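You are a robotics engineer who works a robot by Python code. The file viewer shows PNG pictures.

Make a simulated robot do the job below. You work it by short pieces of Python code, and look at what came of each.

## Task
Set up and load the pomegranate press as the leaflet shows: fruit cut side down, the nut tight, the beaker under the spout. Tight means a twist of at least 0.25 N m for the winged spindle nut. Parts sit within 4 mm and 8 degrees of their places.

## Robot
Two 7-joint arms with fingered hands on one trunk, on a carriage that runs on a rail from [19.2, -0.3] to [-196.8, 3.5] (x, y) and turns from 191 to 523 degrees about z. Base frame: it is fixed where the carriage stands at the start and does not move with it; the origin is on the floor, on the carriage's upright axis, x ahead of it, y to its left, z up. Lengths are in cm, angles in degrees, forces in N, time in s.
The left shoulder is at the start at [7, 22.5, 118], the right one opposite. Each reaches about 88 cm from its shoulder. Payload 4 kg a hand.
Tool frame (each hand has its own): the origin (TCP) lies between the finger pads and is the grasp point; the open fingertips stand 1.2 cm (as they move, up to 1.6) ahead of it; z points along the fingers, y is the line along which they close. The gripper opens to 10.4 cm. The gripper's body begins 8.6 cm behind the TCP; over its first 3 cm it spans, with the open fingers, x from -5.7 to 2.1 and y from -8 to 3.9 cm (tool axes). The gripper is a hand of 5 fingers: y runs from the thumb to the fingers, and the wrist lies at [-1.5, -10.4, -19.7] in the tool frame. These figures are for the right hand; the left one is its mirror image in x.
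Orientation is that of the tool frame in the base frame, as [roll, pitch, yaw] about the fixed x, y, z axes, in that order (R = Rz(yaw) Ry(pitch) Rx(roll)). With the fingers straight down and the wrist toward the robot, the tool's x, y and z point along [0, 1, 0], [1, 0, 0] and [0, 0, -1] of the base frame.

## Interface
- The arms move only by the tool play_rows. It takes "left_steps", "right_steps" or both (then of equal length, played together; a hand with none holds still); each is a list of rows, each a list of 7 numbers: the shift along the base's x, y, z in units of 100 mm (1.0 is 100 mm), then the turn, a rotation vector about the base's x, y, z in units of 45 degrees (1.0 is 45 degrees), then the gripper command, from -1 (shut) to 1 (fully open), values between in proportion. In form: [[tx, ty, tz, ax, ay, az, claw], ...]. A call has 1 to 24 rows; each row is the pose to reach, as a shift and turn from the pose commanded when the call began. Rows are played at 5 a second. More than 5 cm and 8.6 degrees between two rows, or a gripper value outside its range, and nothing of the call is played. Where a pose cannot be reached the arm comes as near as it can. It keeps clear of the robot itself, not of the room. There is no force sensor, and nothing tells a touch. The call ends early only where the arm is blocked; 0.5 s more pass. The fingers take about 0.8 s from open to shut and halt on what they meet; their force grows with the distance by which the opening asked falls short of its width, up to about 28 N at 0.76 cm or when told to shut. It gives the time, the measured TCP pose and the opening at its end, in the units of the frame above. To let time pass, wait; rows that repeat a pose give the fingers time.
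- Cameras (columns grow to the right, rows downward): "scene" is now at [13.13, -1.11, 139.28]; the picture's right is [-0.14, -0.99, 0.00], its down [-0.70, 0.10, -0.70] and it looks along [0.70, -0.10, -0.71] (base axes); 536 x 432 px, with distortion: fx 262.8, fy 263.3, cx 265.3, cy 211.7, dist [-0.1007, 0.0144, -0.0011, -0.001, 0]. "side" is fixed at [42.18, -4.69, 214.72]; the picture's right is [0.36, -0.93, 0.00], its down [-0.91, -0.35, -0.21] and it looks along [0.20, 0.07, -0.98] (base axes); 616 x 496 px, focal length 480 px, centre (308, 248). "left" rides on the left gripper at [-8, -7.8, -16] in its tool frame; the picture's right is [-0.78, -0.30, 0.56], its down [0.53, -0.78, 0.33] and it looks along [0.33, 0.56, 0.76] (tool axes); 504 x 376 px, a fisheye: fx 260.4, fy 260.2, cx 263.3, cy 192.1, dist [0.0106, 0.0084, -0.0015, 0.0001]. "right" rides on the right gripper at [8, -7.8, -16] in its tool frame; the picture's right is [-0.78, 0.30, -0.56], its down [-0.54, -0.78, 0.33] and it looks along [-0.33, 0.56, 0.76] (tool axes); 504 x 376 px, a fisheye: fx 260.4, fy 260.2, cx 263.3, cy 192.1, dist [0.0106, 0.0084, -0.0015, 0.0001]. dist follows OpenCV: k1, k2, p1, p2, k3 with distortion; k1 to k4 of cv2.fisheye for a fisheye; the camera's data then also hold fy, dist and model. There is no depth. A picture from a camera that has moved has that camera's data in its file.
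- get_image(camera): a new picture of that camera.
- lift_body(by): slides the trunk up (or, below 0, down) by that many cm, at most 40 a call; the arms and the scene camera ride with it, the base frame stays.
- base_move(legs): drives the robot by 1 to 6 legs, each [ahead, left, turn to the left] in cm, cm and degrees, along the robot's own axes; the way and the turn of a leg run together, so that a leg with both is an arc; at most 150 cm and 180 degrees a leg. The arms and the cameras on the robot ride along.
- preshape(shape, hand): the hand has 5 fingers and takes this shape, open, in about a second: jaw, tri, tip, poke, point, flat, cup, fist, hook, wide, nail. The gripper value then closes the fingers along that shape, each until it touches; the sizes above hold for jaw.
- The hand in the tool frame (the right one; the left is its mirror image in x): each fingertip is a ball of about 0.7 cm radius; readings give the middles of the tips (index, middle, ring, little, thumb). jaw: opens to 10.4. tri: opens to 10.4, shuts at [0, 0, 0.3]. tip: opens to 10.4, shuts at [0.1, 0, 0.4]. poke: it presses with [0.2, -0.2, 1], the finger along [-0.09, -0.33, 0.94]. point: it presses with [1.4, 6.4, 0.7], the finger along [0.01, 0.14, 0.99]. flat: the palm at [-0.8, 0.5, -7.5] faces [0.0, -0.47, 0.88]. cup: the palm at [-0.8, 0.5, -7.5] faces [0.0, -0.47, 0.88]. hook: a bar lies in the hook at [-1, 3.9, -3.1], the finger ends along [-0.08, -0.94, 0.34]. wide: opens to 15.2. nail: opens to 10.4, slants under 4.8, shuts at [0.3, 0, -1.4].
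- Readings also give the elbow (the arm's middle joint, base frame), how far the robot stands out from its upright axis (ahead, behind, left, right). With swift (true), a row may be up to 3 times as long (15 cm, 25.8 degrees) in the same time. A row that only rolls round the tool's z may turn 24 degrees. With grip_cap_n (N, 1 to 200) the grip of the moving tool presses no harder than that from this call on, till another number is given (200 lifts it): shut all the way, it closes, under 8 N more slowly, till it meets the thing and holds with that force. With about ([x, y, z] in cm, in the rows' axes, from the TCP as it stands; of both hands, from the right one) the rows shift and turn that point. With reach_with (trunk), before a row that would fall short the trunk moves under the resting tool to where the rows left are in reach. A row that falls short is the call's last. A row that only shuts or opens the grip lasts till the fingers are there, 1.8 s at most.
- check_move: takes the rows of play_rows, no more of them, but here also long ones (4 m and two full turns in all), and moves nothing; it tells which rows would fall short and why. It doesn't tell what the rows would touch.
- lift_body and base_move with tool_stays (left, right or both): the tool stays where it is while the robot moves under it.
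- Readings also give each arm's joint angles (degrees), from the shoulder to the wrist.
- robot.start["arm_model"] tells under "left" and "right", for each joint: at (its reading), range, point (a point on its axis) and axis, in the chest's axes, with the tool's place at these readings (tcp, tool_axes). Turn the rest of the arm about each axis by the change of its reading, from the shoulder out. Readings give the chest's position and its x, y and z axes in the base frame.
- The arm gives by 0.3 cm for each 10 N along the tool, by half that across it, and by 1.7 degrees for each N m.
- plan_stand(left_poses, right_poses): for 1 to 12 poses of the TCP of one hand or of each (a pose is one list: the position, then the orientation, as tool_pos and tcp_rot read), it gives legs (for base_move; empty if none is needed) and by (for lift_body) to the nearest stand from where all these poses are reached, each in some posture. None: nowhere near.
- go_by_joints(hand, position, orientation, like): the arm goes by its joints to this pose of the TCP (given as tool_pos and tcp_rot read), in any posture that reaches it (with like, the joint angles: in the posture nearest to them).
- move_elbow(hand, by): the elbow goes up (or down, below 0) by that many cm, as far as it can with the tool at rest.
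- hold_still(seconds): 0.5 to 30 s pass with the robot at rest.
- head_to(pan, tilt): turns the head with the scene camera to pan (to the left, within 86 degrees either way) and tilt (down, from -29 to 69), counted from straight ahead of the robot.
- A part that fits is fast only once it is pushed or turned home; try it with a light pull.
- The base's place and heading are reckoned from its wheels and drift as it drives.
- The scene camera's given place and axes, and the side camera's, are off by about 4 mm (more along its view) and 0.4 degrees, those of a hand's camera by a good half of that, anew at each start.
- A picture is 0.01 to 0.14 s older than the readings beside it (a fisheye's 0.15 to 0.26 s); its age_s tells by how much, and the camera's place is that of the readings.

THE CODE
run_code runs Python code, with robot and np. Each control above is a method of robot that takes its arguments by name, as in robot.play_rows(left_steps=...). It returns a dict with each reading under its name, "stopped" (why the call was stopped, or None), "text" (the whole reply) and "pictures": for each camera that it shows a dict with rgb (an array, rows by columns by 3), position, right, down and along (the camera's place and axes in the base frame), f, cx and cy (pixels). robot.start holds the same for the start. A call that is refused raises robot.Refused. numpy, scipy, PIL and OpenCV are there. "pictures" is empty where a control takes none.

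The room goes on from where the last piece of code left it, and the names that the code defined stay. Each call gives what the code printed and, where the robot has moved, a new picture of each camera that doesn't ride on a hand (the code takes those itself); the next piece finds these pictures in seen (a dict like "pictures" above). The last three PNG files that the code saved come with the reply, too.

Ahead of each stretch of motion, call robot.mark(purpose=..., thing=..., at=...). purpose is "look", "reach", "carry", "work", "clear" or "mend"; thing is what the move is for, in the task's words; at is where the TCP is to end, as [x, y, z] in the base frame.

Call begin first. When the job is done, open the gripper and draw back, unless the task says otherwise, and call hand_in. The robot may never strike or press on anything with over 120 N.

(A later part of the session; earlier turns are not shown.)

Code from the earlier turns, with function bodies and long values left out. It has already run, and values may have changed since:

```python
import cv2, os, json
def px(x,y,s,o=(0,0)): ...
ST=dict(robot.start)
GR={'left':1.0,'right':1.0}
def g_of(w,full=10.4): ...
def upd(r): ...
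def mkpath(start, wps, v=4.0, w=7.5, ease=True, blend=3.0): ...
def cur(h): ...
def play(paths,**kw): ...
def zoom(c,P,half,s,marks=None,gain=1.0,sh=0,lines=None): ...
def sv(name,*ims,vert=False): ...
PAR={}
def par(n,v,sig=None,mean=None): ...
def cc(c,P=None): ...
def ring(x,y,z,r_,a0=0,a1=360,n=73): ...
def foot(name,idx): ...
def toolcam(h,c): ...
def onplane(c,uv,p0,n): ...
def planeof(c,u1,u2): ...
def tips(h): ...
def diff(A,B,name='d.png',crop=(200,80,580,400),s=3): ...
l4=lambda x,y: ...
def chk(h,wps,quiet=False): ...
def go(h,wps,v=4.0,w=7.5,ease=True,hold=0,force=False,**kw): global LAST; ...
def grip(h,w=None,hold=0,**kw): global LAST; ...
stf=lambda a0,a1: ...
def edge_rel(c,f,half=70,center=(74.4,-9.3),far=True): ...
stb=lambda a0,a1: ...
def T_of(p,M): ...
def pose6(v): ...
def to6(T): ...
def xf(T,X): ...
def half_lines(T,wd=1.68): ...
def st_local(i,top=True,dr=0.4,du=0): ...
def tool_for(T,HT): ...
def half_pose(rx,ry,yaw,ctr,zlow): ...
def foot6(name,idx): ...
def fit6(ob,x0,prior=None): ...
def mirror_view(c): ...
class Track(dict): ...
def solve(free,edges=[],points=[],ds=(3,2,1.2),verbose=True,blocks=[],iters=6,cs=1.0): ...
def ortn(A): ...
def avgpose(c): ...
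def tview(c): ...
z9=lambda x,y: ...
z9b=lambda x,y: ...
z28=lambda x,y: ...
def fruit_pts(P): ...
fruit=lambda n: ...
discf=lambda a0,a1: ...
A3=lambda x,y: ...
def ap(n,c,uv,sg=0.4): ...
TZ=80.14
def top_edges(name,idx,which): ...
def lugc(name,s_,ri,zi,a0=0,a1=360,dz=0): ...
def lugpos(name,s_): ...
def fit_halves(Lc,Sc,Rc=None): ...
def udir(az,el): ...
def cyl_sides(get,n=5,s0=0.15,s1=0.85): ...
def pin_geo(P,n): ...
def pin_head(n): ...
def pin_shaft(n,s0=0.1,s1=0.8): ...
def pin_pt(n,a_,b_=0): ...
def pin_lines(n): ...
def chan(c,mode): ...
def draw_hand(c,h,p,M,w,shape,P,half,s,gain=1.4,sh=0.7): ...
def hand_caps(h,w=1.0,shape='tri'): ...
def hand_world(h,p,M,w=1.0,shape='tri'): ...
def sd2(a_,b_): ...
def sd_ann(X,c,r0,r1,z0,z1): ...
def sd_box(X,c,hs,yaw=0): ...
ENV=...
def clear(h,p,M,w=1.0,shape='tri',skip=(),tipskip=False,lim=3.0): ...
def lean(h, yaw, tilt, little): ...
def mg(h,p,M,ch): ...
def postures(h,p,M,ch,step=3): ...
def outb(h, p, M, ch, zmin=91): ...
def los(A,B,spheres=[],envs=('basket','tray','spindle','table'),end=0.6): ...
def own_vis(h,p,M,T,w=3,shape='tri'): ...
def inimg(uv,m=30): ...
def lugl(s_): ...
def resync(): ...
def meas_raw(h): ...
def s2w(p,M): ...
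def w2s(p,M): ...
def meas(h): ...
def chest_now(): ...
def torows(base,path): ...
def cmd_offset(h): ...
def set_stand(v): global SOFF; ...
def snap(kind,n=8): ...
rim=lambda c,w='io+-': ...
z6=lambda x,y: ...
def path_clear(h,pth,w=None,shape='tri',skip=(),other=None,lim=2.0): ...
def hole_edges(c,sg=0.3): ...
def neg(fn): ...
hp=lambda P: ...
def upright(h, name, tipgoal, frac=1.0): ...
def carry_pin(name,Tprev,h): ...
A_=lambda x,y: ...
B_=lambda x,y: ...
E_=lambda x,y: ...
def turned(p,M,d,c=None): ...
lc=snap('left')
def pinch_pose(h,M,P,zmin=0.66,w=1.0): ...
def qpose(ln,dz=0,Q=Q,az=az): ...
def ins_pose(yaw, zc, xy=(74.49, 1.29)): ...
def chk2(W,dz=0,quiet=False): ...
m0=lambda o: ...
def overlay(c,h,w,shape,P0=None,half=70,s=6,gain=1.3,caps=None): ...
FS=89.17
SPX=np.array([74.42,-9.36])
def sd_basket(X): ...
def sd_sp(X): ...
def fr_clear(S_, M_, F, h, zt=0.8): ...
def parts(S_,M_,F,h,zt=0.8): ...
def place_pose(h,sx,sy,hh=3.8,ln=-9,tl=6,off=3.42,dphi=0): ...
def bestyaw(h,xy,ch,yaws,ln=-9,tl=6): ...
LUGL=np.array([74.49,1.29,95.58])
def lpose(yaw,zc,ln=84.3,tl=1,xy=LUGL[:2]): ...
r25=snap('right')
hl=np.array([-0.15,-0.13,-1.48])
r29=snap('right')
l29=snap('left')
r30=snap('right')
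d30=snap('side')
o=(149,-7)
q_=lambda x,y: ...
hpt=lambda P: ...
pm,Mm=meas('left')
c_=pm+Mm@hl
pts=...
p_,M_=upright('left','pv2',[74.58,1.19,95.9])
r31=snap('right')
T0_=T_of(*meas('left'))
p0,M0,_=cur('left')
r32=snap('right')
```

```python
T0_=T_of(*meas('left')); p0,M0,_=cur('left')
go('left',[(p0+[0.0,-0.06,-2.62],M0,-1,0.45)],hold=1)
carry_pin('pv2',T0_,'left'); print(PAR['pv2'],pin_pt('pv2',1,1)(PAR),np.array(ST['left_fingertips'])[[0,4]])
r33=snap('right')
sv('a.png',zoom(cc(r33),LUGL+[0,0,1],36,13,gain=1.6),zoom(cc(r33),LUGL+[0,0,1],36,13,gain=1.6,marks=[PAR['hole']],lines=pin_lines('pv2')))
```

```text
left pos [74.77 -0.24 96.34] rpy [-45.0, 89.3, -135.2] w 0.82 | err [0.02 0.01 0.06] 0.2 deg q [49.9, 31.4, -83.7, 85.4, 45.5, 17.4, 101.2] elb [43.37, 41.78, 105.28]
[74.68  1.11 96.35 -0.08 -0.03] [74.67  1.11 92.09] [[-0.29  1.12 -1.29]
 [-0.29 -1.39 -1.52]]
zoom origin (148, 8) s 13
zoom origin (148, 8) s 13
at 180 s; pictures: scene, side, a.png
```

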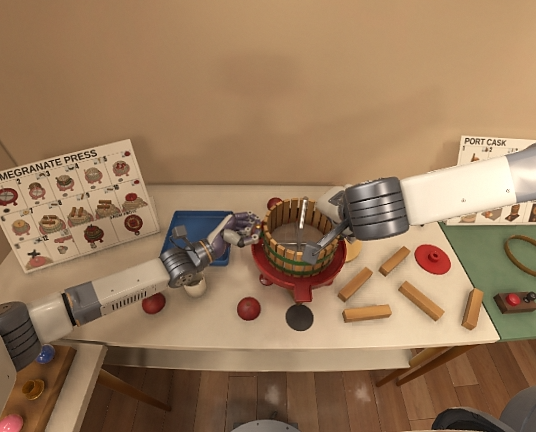

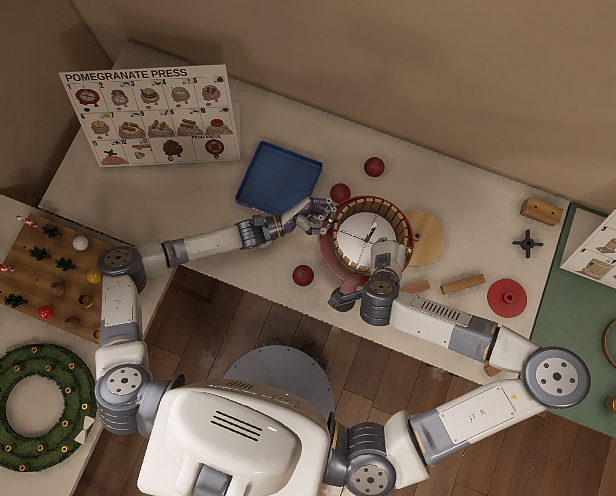

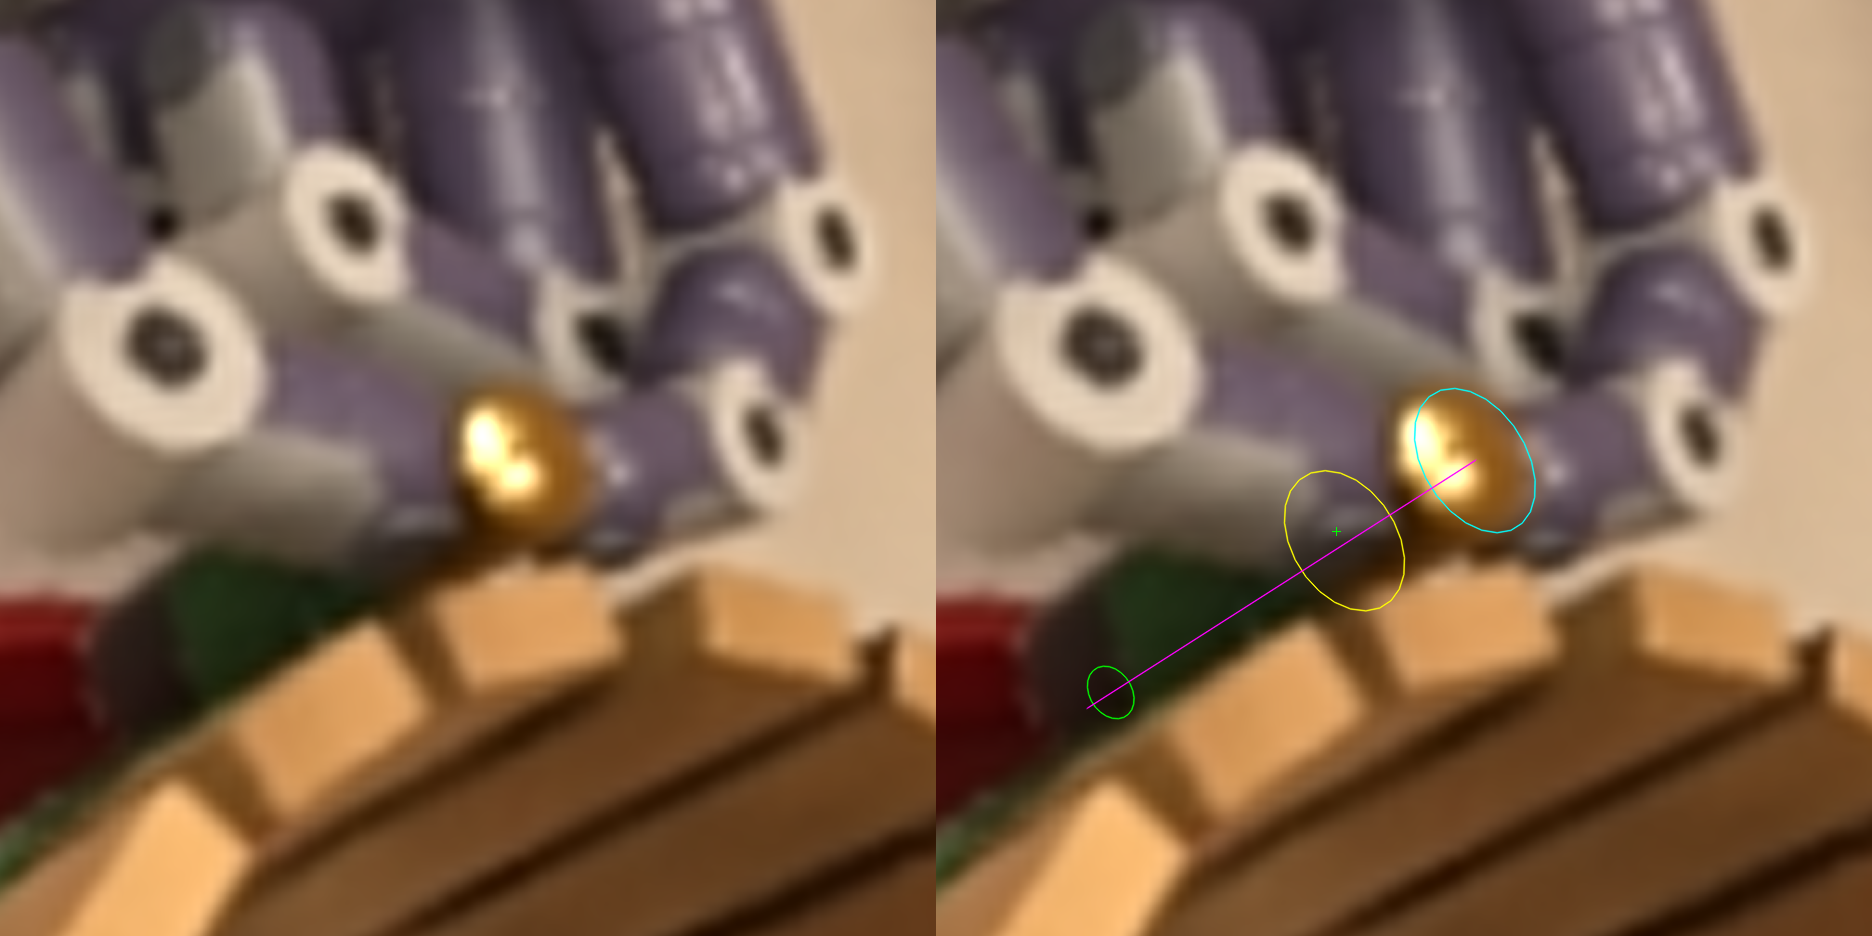

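```python
d33=snap('side'); s33=snap('scene'); l33=snap('left')
sv('a.png',overlay(d33,'right',2.3,'tip',half=36,s=11),overlay(s33,'left',0.9,'tip',half=30,s=13))
sv('b.png',cv2.resize(l33['rgb'],None,fx=2,fy=2,interpolation=cv2.INTER_CUBIC),overlay(r33,'left',0.9,'tip',half=75,s=5))
```

```text
zoom origin (350, 224) s 11
zoom origin (213, 197) s 13
zoom origin (101, -59) s 5
at 180 s; pictures: a.png, b.png
```

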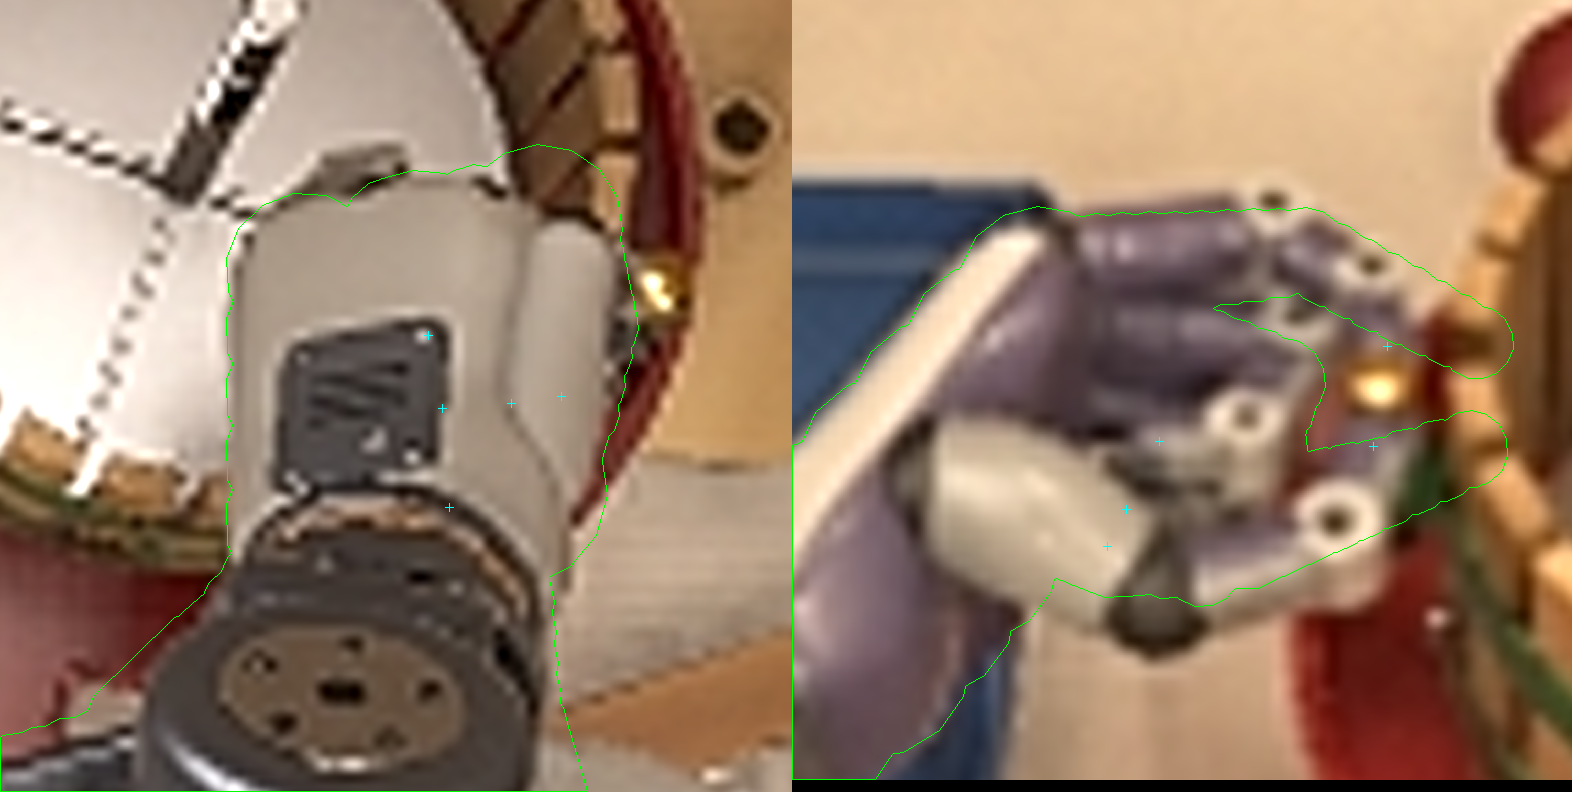

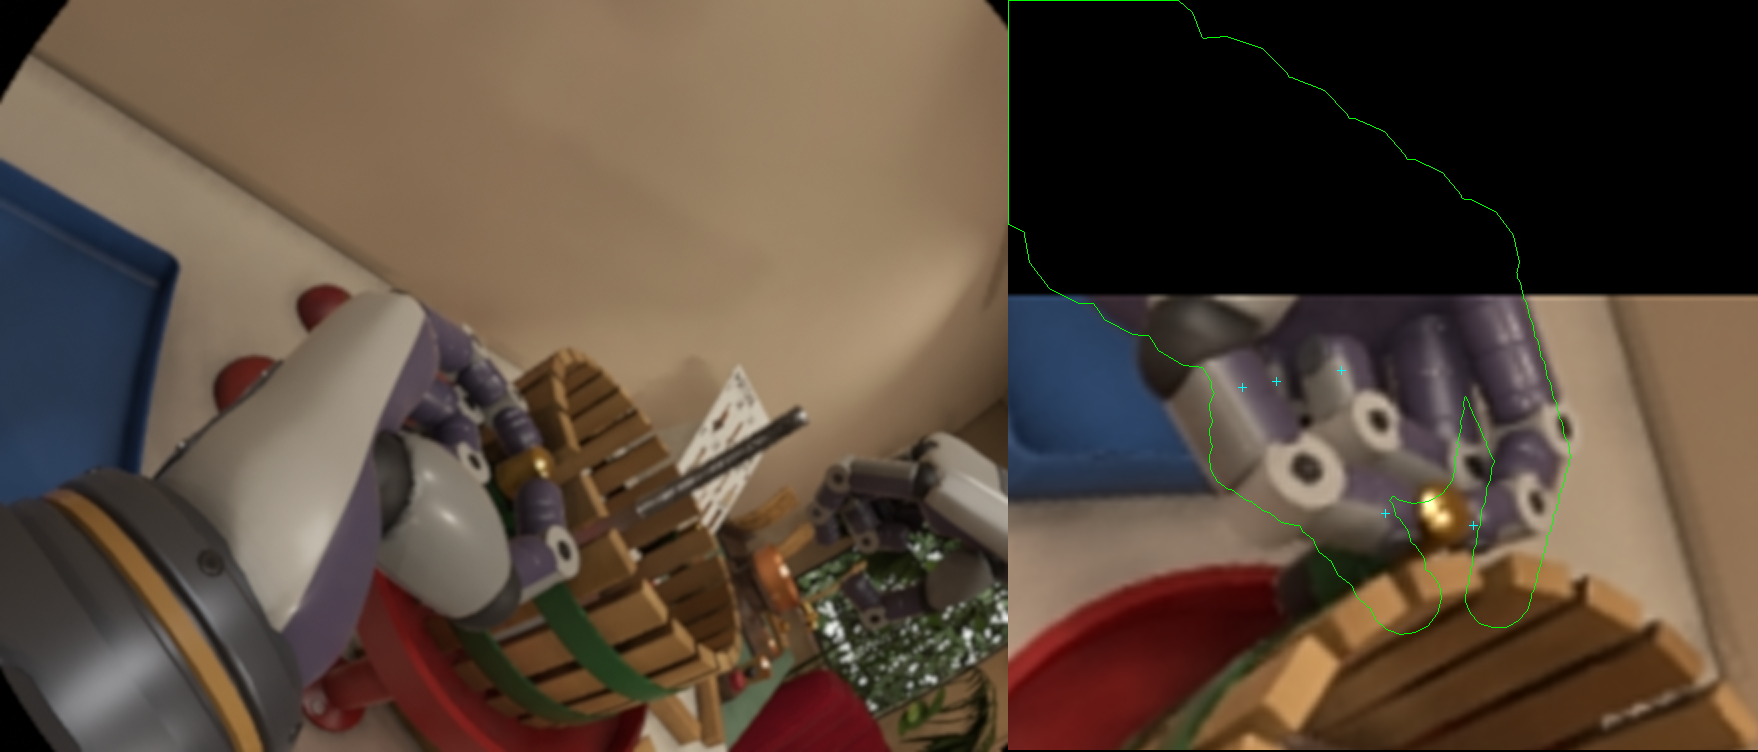

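```python
def fpick(h,n,yw,ln=-9,tl=2,zt=0.78):
    M_=lean(h,yw,tl,ln); s=-1 if h=='left' else 1
    # the lower of the index and thumb tips just on the table
    p_=np.array([*PAR[n],TZ+zt])-M_@np.array([0.0,0,0.3]); zl=min((p_+M_@np.array(t_))[2] for t_ in [(0.85*s,3.4,0.36),(0,-3.4,0.23),(-0.95*s,3.4,0.38)]); p_[2]+=TZ+zt-zl
    return p_,M_
ch=chest_now()
for h,n,yaws in [('left','fD',(0,15,30,45)),('right','fC',(-90,-60,-30,-15,0,15,30,45)),('left','fC',(-45,0,30,60,90)),('left','fB',(-90,-75,-60,-45,-30)),('right','fA',(-20,0,15,30,45))]:
    for yw in yaws:
        p_,M_=fpick(h,n,yw); pc=path_clear(h,[(p_+[0,0,z_],M_,0) for z_ in np.arange(0,20,1.0)],7.0,'tri',skip=('table',n),lim=3)
        print(h,n,yw,outb(h,p_,M_,ch),pc)
```

```text
left fD 0 (25, [-5, 13, -7, 118, 2, -73, 3], [21, 30, 91]) {}
left fD 15 (26, [-2, 15, -14, 117, -10, -79, 23], [22, 31, 91]) {}
left fD 30 (29, [70, 46, -112, 115, 23, -84, 109], [43, 49, 115]) {}
left fD 45 (25, [79, 38, -122, 111, 37, -88, 126], [47, 45, 118]) {}
right fC -90 (16, [79, -6, -120, 72, -86, 99, -5], [60, -13, 117]) {'tray': (1.65, 4)}
right fC -60 (16, [82, -7, -124, 84, -100, 96, -20], [60, -12, 118]) {'tray': (0.94, 3)}
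right fC -30 (19, [83, -3, -126, 97, -119, 93, -35], [61, -14, 119]) {'tray': (0.61, 4)}
right fC -15 (22, [81, 1, -124, 103, -132, 93, -45], [61, -17, 118]) {'tray': (1.1, 3)}
right fC 0 (20, [81, 5, -126, 108, -141, 88, -54], [62, -19, 118]) {'tray': (1.22, 0)}
right fC 15 (14, [86, 6, -132, 112, -148, 78, -60], [62, -20, 120]) {'tray': (1.15, 0)}
right fC 30 (7, [90, 7, -138, 115, -157, 67, -64], [62, -20, 123]) {'tray': (1.37, 0)}
right fC 45 None {'tray': (1.85, 0)}
left fC -45 (30, [7, 12, -41, 113, 12, -71, -10], [28, 29, 91]) {'tray': (0.54, 3)}
left fC 0 (27, [71, 11, -116, 109, 24, -87, 105], [53, 32, 113]) {'tray': (1.58, 4)}
left fC 30 (21, [79, -2, -123, 99, 49, -94, 134], [56, 24, 117]) {'tray': (2.21, 0)}
left fC 60 (15, [78, -7, -120, 86, 67, -100, 151], [56, 21, 116]) {'basket': (-2.05, 0), 'hoop': (-1.22, 0), 'tray': (2.23, 0)}
left fC 90 (6, [72, -7, -111, 73, 77, -107, 166], [55, 21, 113]) {'basket': (-1.25, 0), 'hoop': (-0.18, 0), 'tray': (1.15, 0), 'spindle': (1.68, 0)}
left fB -90 None {'tray': (0.49, 0)}
left fB -75 (15, [66, -7, -76, 18, 104, -49, -79], [54, 20, 111]) {'tray': (0.67, 0)}
left fB -60 (23, [68, 1, -92, 38, 97, -34, -44], [54, 25, 111]) {'basket': (2.51, 0), 'hoop': (2.33, 0), 'tray': (1.05, 0), 'lugs': (0.51, 0)}
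left fB -45 (25, [67, 3, -92, 46, 69, -32, -6], [54, 26, 111]) {'basket': (-1.15, 0), 'hoop': (-1.02, 0), 'tray': (1.21, 0), 'lugs': (-1.2, 0)}
left fB -30 (24, [66, 2, -91, 49, 48, -38, 25], [54, 26, 110]) {'basket': (-1.26, 0), 'hoop': (-0.15, 0), 'tray': (0.88, 0), 'lugs': (0.84, 0)}
right fA -20 None {}
right fA 0 None {'basket': (1.29, 0), 'hoop': (2.48, 0)}
right fA 15 (10, [73, -3, -135, 12, -72, 28, -161], [60, -15, 113]) {'basket': (0.34, 0), 'hoop': (1.74, 0)}
right fA 30 (8, [73, -1, -132, 12, -50, 25, 163], [60, -16, 113]) {'basket': (0.57, 0), 'hoop': (1.91, 0)}
right fA 45 None {'basket': (0.33, 0), 'hoop': (0.4, 0)}
at 180 s; pictures: none, as the robot has not moved
```

```python
p0,M0,_=cur('left'); g26=g_of(2.6)
pD,MD=fpick('left','fD',25); above=pD+[0,0,8.0]
W=[(p0+[0,2.6,0.5],M0,g26,1.6),(np.array([70.5,13,99.0]),lean('left',6,1,60),g26),(above+[0,-1,1.5],lean('left',22,2,0),g_of(5)),(above,MD,g_of(6))]
print(chk('left',W)); pth=mkpath((p0,M0,g26),W,4.5,8); print(len(pth),path_clear('left',pth,None,'tip',lim=2.5))
robot.mark(purpose='clear',thing='second pin',at=(p0+[0,8,2]).round(1).tolist())
play({'left':[(p0+[0,0,-0.1],M0,-1),(p0,M0,g26),(p0,M0,g26)]+pth[:4]})
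robot.mark(purpose='reach',thing='fruit half',at=pD.round(1).tolist())
play({'left':pth[4:]})
r_=upd(robot.preshape(shape='tri',hand='left')); GR['left']=1.0
l34=snap('left'); r34=snap('right'); print(l34['tips'])
sv('a.png',cv2.resize(l34['rgb'],None,fx=1.8,fy=1.8,interpolation=cv2.INTER_CUBIC),zoom(cc(r34),LUGL+[0,0,1],36,9,gain=1.5))
```

```text
every row is in reach
True
16 {'basket': (-0.35, 0), 'hoop': (0.14, 0), 'tray': (1.72, 0), 'lugs': (0.65, 0)}
left pos [72.87  7.07 97.81] rpy [-179.1, 76.9, 94.0] w 2.64 | err [ 0.01 -0.02  0.04] 0.4 deg q [52.5, 45.8, -81.2, 100.1, 44.5, 2.9, 98.5] elb [39.72, 47.97, 109.15]
left pos [62.51 29.1  89.35] rpy [178.2, -8.9, 115.3] w 5.95 | err [0.1  0.14 0.06] 0.2 deg q [64.4, 53.2, -91.6, 124.7, 26.1, -91.0, 91.5] elb [38.88, 51.26, 114.45]
[[-0.77  5.91  0.3 ]
 [ 0.9   5.37  0.37]
 [ 2.47 -0.67 -5.43]
 [ 3.61 -0.78 -6.14]
 [-0.27 -5.88  0.24]]
zoom origin (148, 8) s 9
at 186 s; pictures: scene, side, a.png
```

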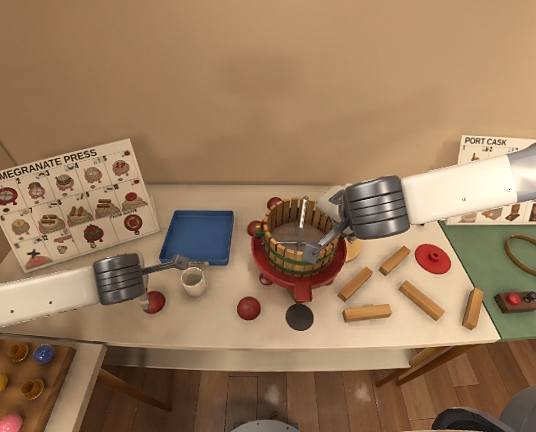

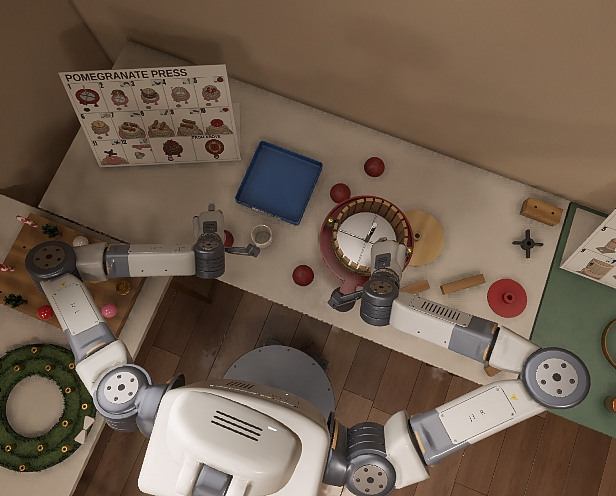

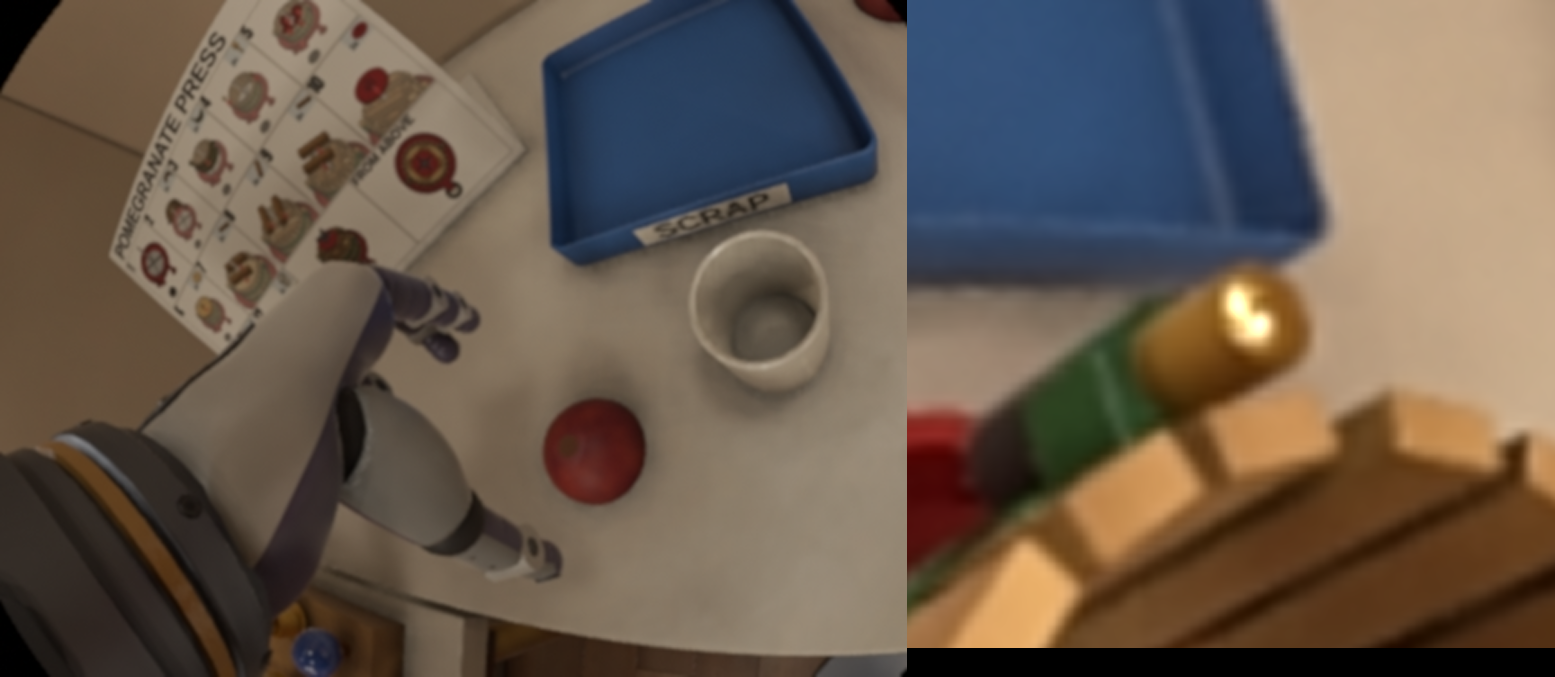

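```python
par('fD',PAR['fD'],[1,1]); solve(['fD'],[(l34,fruit('fD'),'red')])
s34=snap('scene'); d34=snap('side')
SPL=lambda z0,z1,c=SPX:[np.array([[*c,z0],[*c,z1]]),ring(np.array([*c,z1]),0.65) if False else np.array([[c[0]+.65*np.cos(t),c[1]+.65*np.sin(t),z1] for t in np.linspace(0,6.3,20)])]
Z=np.array([*SPX,102.0])
sv('a.png',zoom(cc(l33),Z,60,6,gain=1.4,lines=SPL(98,106.5)),zoom(cc(s34),Z-[0,0,4],30,12,gain=1.2,lines=SPL(89.2,106.5)))
sv('b.png',zoom(cc(d34),Z-[0,0,4],24,15,gain=1.0,lines=SPL(89.2,106.5)),zoom(cc(lc),Z-[0,0,3],72,5,gain=1.3,lines=SPL(89.2,106.5)))
```

```text
fD [62.49 28.87] +- [0.02 0.02]
edges Le140:24/0.61
zoom origin (305, 171) s 6
zoom origin (271, 193) s 12
zoom origin (346, 209) s 15
zoom origin (244, 100) s 5
at 186 s; pictures: a.png, b.png
```

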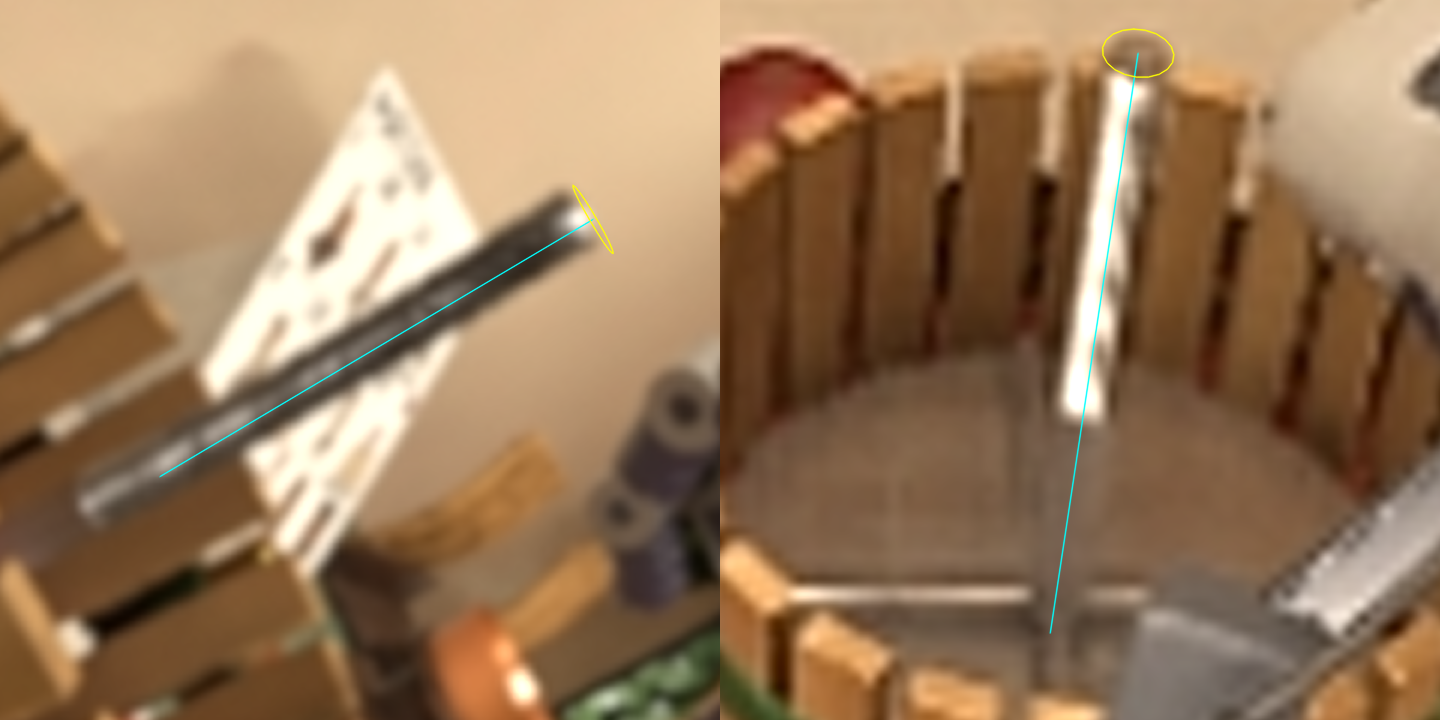

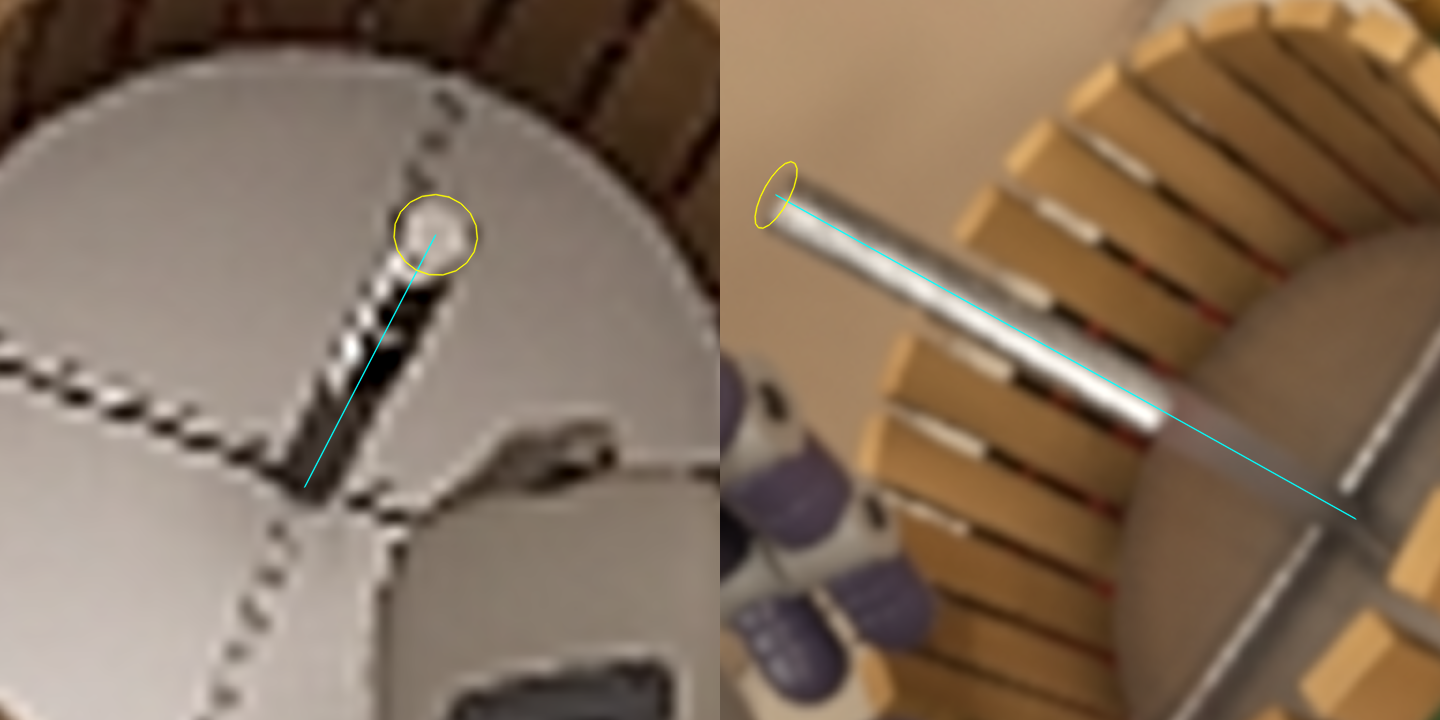

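```python
par('sp',[74.46,-9.36,0.55,106.4],[.3,.3,.1,.3])
spf=lambda z0,z1:cyl_sides(lambda P:(np.array([*P['sp'][:2],z0]),np.array([*P['sp'][:2],z1]),P['sp'][2]),10,0,1)
top=lambda P:np.array([*P['sp'][:2],P['sp'][3]])
solve(['sp'],[(l33,spf(98.5,105.8),'rgb'),(lc,spf(101,105.8),'rgb')],[(l33,top,px(584,216,6,(305,171)),.6),(s34,top,px(1137-720,56,12,(271,193)),.4),(d34,top,px(436,237,15,(346,209)),.3),(lc,top,px(782-720,197,5,(244,100)),.6)],ds=(2,1.3))
SPX=np.array([74.47,-9.37])
pD,MD=fpick('left','fD',25); pD=pD+MD@np.array([0,0.1,0]); print(pD); g70=g_of(7.0)
go('left',[(pD+[0,0,3.0],MD,g70,2.0),(pD+[0,0,1.0],MD,g70,1.5),(pD+[0,0,-0.08],MD,g70,0.7)],hold=1)
l35=snap('left'); print(l35['tips'],tips('left')[[0,1,4]])
sv('a.png',zoom(cc(l35),[*PAR['fD'],81],80,5,gain=1.4,marks=tips('left')[[0,1,4]]))
```

```text
sp [ 74.59  -9.37   0.48 106.32] +- [0.02 0.01 0.01 0.04]
edges Le139:18/0.14 Le87:20/0.10
points Le139:1.0 Sc142:0.2 Si143:0.6 Le87:0.2
[62.59 28.87 81.29]
left pos [62.67 28.72 81.25] rpy [178.2, -8.9, 115.4] w 6.8 | err [ 0.08 -0.15  0.04] 0.3 deg q [56.6, 49.2, -95.4, 115.4, 17.0, -84.0, 95.5] elb [39.09, 49.76, 111.14]
[[-0.75  4.21  0.4 ]
 [ 0.98  4.24  0.44]
 [ 2.47 -0.67 -5.43]
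 [ 3.61 -0.78 -6.14]
 [-0.04 -4.28  0.3 ]] [[66.78 29.9  80.87]
 [66.08 31.46 81.1 ]
 [58.8  26.92 80.81]]
zoom origin (191, 162) s 5
at 189 s; pictures: scene, side, a.png
```

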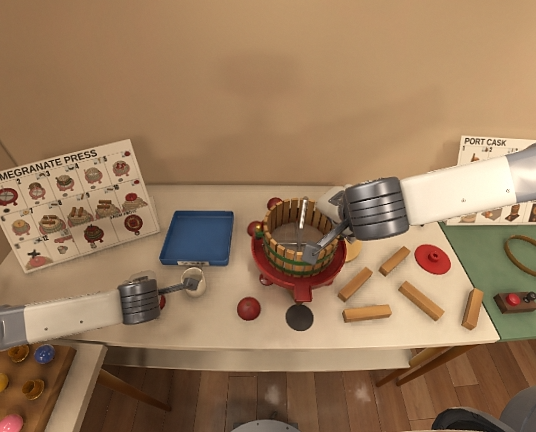

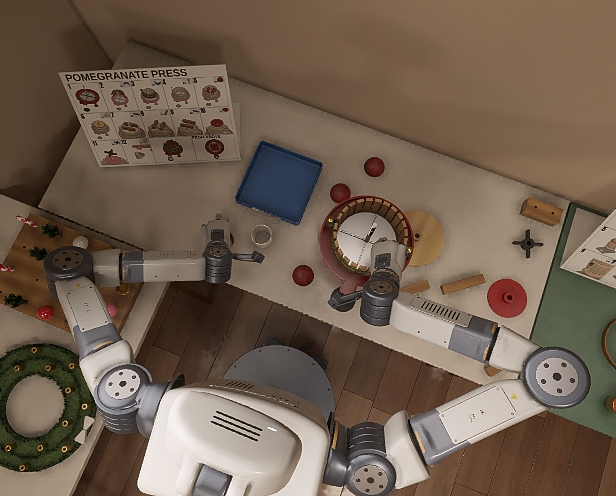

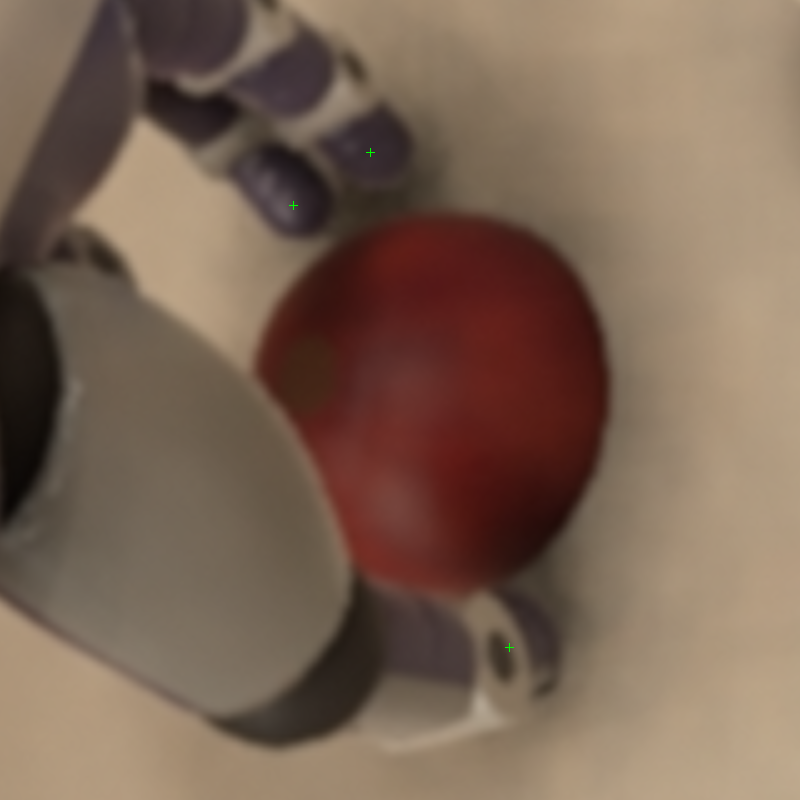

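```python
SPX=np.array([74.52,-9.37])
p0,M0,_=cur('left')
play({'left':[(p0,M0,-1),(p0,M0,-1)]},grip_cap_n=4); print(np.array(ST['left_fingertips'])[[0,1,4]],tips('left')[[0,1,4]])
l36=snap('left'); Tg=T_of(*meas('left'))
robot.mark(purpose='carry',thing='fruit half',at=place_pose('left',-1,1,4.0)[0].round(1).tolist())
play({'left':[(p0+[0,0,z_],M0,-1) for z_ in (0.5,1.3,2.4,3.2,3.2)]}); print(np.array(ST['left_fingertips'])[[0,1,4]])
l37=snap('left')
sv('a.png',zoom(cc(l36),(271,242),75,5,gain=1.4),zoom(cc(l37),(271,242),75,5,gain=1.4))
```

```text
left pos [62.64 28.7  81.3 ] rpy [178.2, -8.9, 115.4] w 5.25 | err [ 0.05 -0.17  0.09] 0.3 deg q [56.7, 49.2, -95.4, 115.4, 17.1, -84.0, 95.5] elb [39.3, 49.66, 111.22]
[[-0.86  3.21  0.38]
 [ 0.88  3.23  0.42]
 [ 0.15 -3.55  0.25]] [[65.9  29.35 80.89]
 [65.18 30.92 81.12]
 [59.36 27.37 80.97]]
left pos [62.68 28.82 84.39] rpy [178.2, -8.8, 115.3] w 5.28 | err [ 0.09 -0.05 -0.02] 0.3 deg q [58.7, 50.9, -93.2, 119.2, 19.9, -86.9, 93.5] elb [38.71, 50.21, 112.17]
[[-0.86  3.21  0.38]
 [ 0.88  3.23  0.42]
 [-0.04 -3.46  0.23]]
zoom origin (196, 167) s 5
zoom origin (196, 167) s 5
at 191 s; pictures: scene, side, a.png
```

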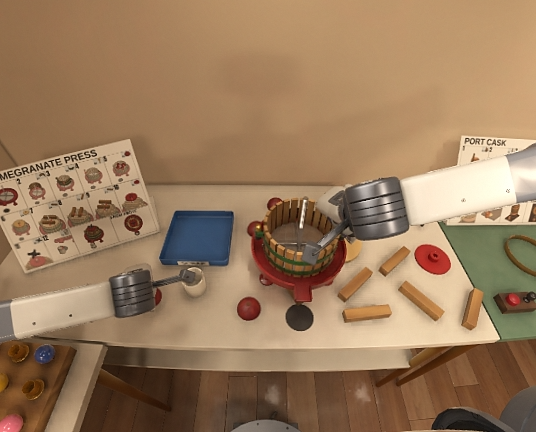

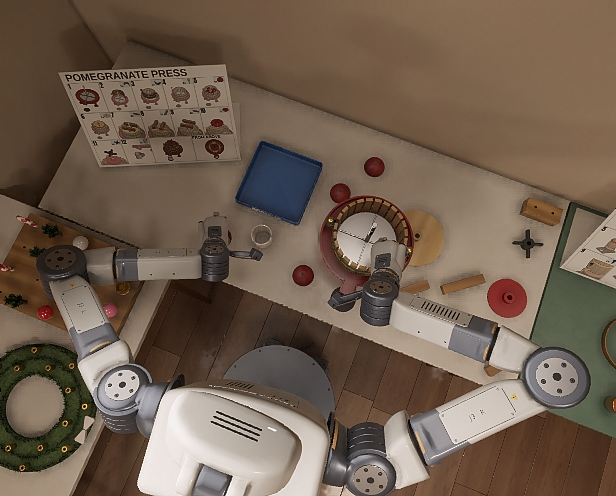

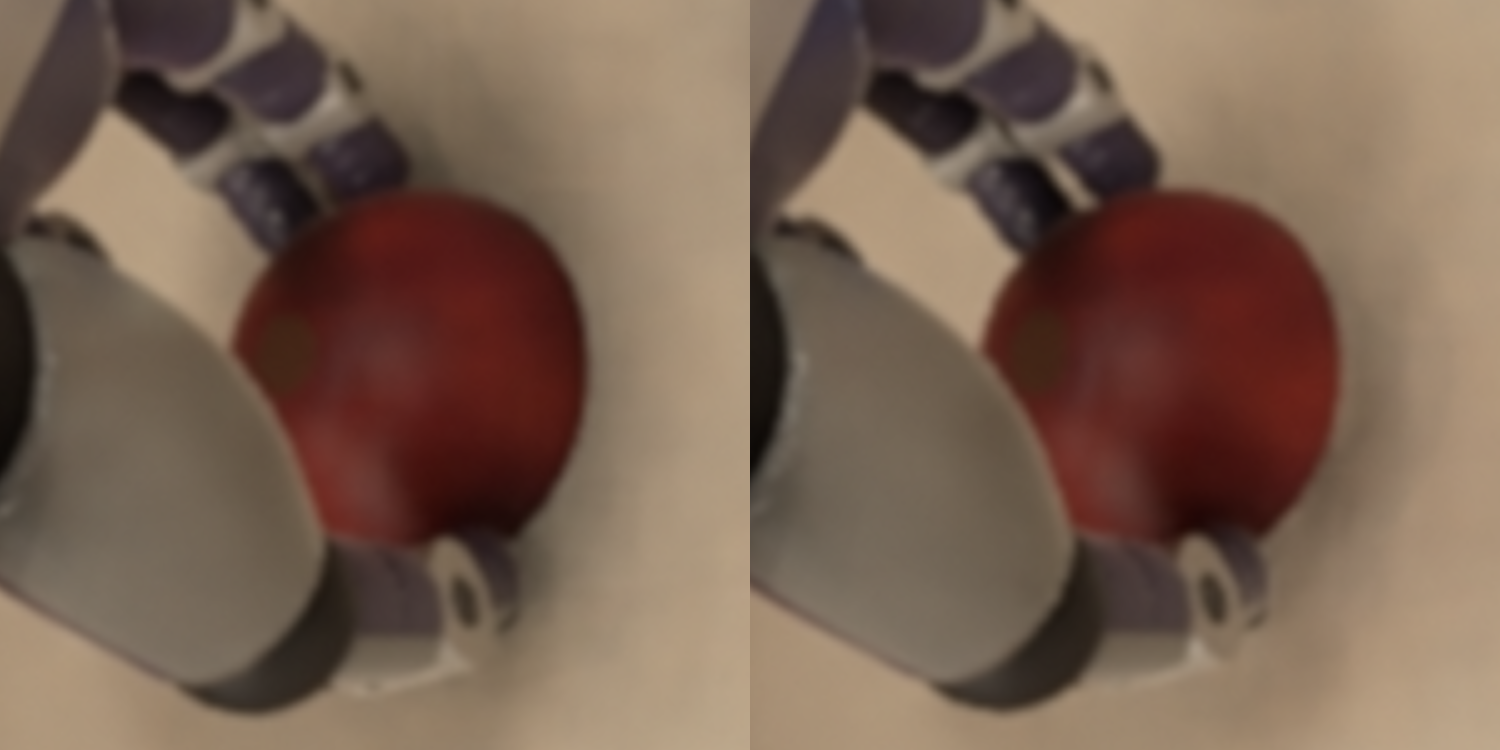

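```python
solve(['fD'],[(l36,fruit('fD'),'red')])
HF=np.linalg.inv(Tg)@np.array([*PAR['fD'],TZ,1]); HF=HF[:3]; print('fruit base in tool',HF, 'up',Tg[:3,:3].T@[0,0,1])
BC=np.array([74.45,-9.38])
ENV['spindle']=lambda X:np.where(X[:,2]>106.35,np.hypot(np.maximum(np.hypot(X[:,0]-SPX[0],X[:,1]-SPX[1])-0.52,0),X[:,2]-106.35),np.hypot(X[:,0]-SPX[0],X[:,1]-SPX[1])-0.52)
ENV['basket']=lambda X:np.maximum(sd_basket(X-[*BC,0]),88.6-X[:,2])
def drop_pose(h,sx,sy,hh,HF,ln=-9,tl=2,dphi=0,off=3.42):
    F=SPX+off*np.array([sx,sy]); a_=np.degrees(np.arctan2(-sy,-sx)); yw=a_-90 if h=='right' else a_+90; yw=(yw+180)%360-180+dphi
    M_=lean(h,yw,tl,ln); return np.array([*F,FS+hh])-M_@HF,M_
for dp in (-22,-15,-8,0):
    for ln in (-9,-11):
        print(dp,ln,m0(outb('left',*drop_pose('left',-1,1,4,HF,ln,2,dp),chest_now())),[(hh,clear('left',*drop_pose('left',-1,1,hh,HF,ln,2,dp),5.9,'tri',lim=1.5)) for hh in (3,3.5,4)])
```

```text
fD [62.52 28.6 ] +- [0.02 0.02]
edges Le145:15/0.40
fruit base in tool [-0.22 -0.19  1.13] up [ 0.15  0.03 -0.99]
-22 -9 13 [(3, {'basket': -0.23, 'hoop': 0.46, 'spindle': 0.48}), (3.5, {'basket': 0.11, 'hoop': 0.5, 'spindle': 0.48}), (4, {'basket': 0.37, 'hoop': 0.55, 'spindle': 0.48})]
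-22 -11 12 [(3, {'basket': 0.01, 'hoop': 0.53, 'spindle': 0.18}), (3.5, {'basket': 0.33, 'hoop': 0.57, 'spindle': 0.18}), (4, {'basket': 0.46, 'hoop': 0.6, 'spindle': 0.18})]
-15 -9 11 [(3, {'basket': -0.34, 'hoop': 0.79, 'spindle': 0.63}), (3.5, {'basket': 0.04, 'hoop': 0.82, 'spindle': 0.63}), (4, {'basket': 0.51, 'hoop': 0.86, 'spindle': 0.63})]
-15 -11 10 [(3, {'basket': -0.1, 'hoop': 0.87, 'spindle': 0.3}), (3.5, {'basket': 0.26, 'hoop': 0.89, 'spindle': 0.3}), (4, {'basket': 0.69, 'hoop': 0.92, 'spindle': 0.3})]
-8 -9 9 [(3, {'basket': -0.42, 'hoop': 1.04, 'spindle': 0.71}), (3.5, {'basket': 0.0, 'hoop': 1.08, 'spindle': 0.71}), (4, {'basket': 0.48, 'hoop': 1.11, 'spindle': 0.71})]
-8 -11 7 [(3, {'basket': -0.18, 'hoop': 1.14, 'spindle': 0.37}), (3.5, {'basket': 0.2, 'hoop': 1.16, 'spindle': 0.37}), (4, {'basket': 0.65, 'hoop': 1.18, 'spindle': 0.37})]
0 -9 6 [(3, {'basket': -0.47, 'hoop': 0.6, 'spindle': 0.77}), (3.5, {'basket': -0.02, 'hoop': 0.65, 'spindle': 0.77}), (4, {'basket': 0.46, 'hoop': 0.69, 'spindle': 0.77})]
0 -11 5 [(3, {'basket': -0.24, 'hoop': 0.69, 'spindle': 0.41}), (3.5, {'basket': 0.16, 'hoop': 0.72, 'spindle': 0.41}), (4, {'basket': 0.57, 'hoop': 0.76, 'spindle': 0.41})]
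at 191 s; pictures: none, as the robot has not moved
```

```python
pF,MF=drop_pose('left',-1,1,3.9,HF,-10,2,-15); p0,M0,_=cur('left')
WL=[(p0+[1,-2,10],M0,-1),(pF+[-2.0,7,8.6],MF,-1),(pF+[0,0,7.4],MF,-1,3.0),(pF+[0,0,2.6],MF,-1,1.6)]
RW=(np.array([64,-35,103.0]),lean('right',0,4,-5),GR['right'])
print(chk2({'left':WL+[(pF,MF,-1)],'right':[RW]*5}))
pl_=mkpath(cur('left'),WL,4.0); pr_=mkpath(cur('right'),[RW],4.0)
print(len(pl_),len(pr_),path_clear('left',pl_,5.3,'tri',lim=2),path_clear('right',pr_,2.3,'tip',lim=4))
fb=np.array([p_+M_@HF for p_,M_,_ in pl_]); ang_=np.linspace(0,6.28,16); rim=(fb[:,None]+2.87*np.stack([np.cos(ang_),np.sin(ang_),0*ang_],1)).reshape(-1,3); print({n:round(float(f_(rim).min()),1) for n,f_ in ENV.items() if f_(rim).min()<3 and n!='fD'})
play({'left':pl_+[pl_[-1]],'right':pr_})
l38=snap('left'); d38=snap('side')
def circ3(c,r_,n=40): t=np.linspace(0,2*np.pi,n); return np.array(c)+r_*np.stack([np.cos(t),np.sin(t),0*t],1)
ribs=[np.array([[SPX[0]-8.3,SPX[1],FS+.5],[SPX[0]+8.3,SPX[1],FS+.5]]),np.array([[SPX[0],SPX[1]-8.3,FS+.5],[SPX[0],SPX[1]+8.3,FS+.5]])]
pm,Mm=meas('left'); fb=pm+Mm@HF; print('fruit base',fb,fb[:2]-SPX)
sv('a.png',zoom(cc(l38),(300,215),110,4,gain=1.4,lines=ribs+[circ3(fb,2.87),np.array([[*SPX,FS],[*SPX,106.3]])]),zoom(cc(d38),[*SPX,97],44,10,gain=1.2))
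```

```text
every row is in reach
True
16 6 {'spindle': (0.47, 14), 'basket': (1.13, 15), 'hoop': (1.44, 15)} {}
{'basket': 0.9, 'hoop': 0.9, 'spindle': 1.5}
left pos [71.09 -5.78 96.76] rpy [178.1, -10.0, 120.4] w 5.24 | err [-0.13  0.08 -0.07] 0.1 deg q [82.5, -11.8, -96.6, 76.5, 50.5, -105.8, 105.7] elb [56.32, 18.32, 120.17]
right pos [ 63.99 -34.95 102.8 ] rpy [175.9, 4.8, 89.8] w 2.31 | err [-0.01  0.05 -0.2 ] 0.3 deg q [118.8, 103.0, -121.7, 138.4, -130.1, 66.8, -130.9] elb [27.66, -55.63, 120.93]
fruit base [70.97 -5.87 95.6 ] [-3.55  3.5 ]
zoom origin (190, 105) s 4
zoom origin (326, 190) s 10
at 195 s; pictures: scene, side, a.png
```

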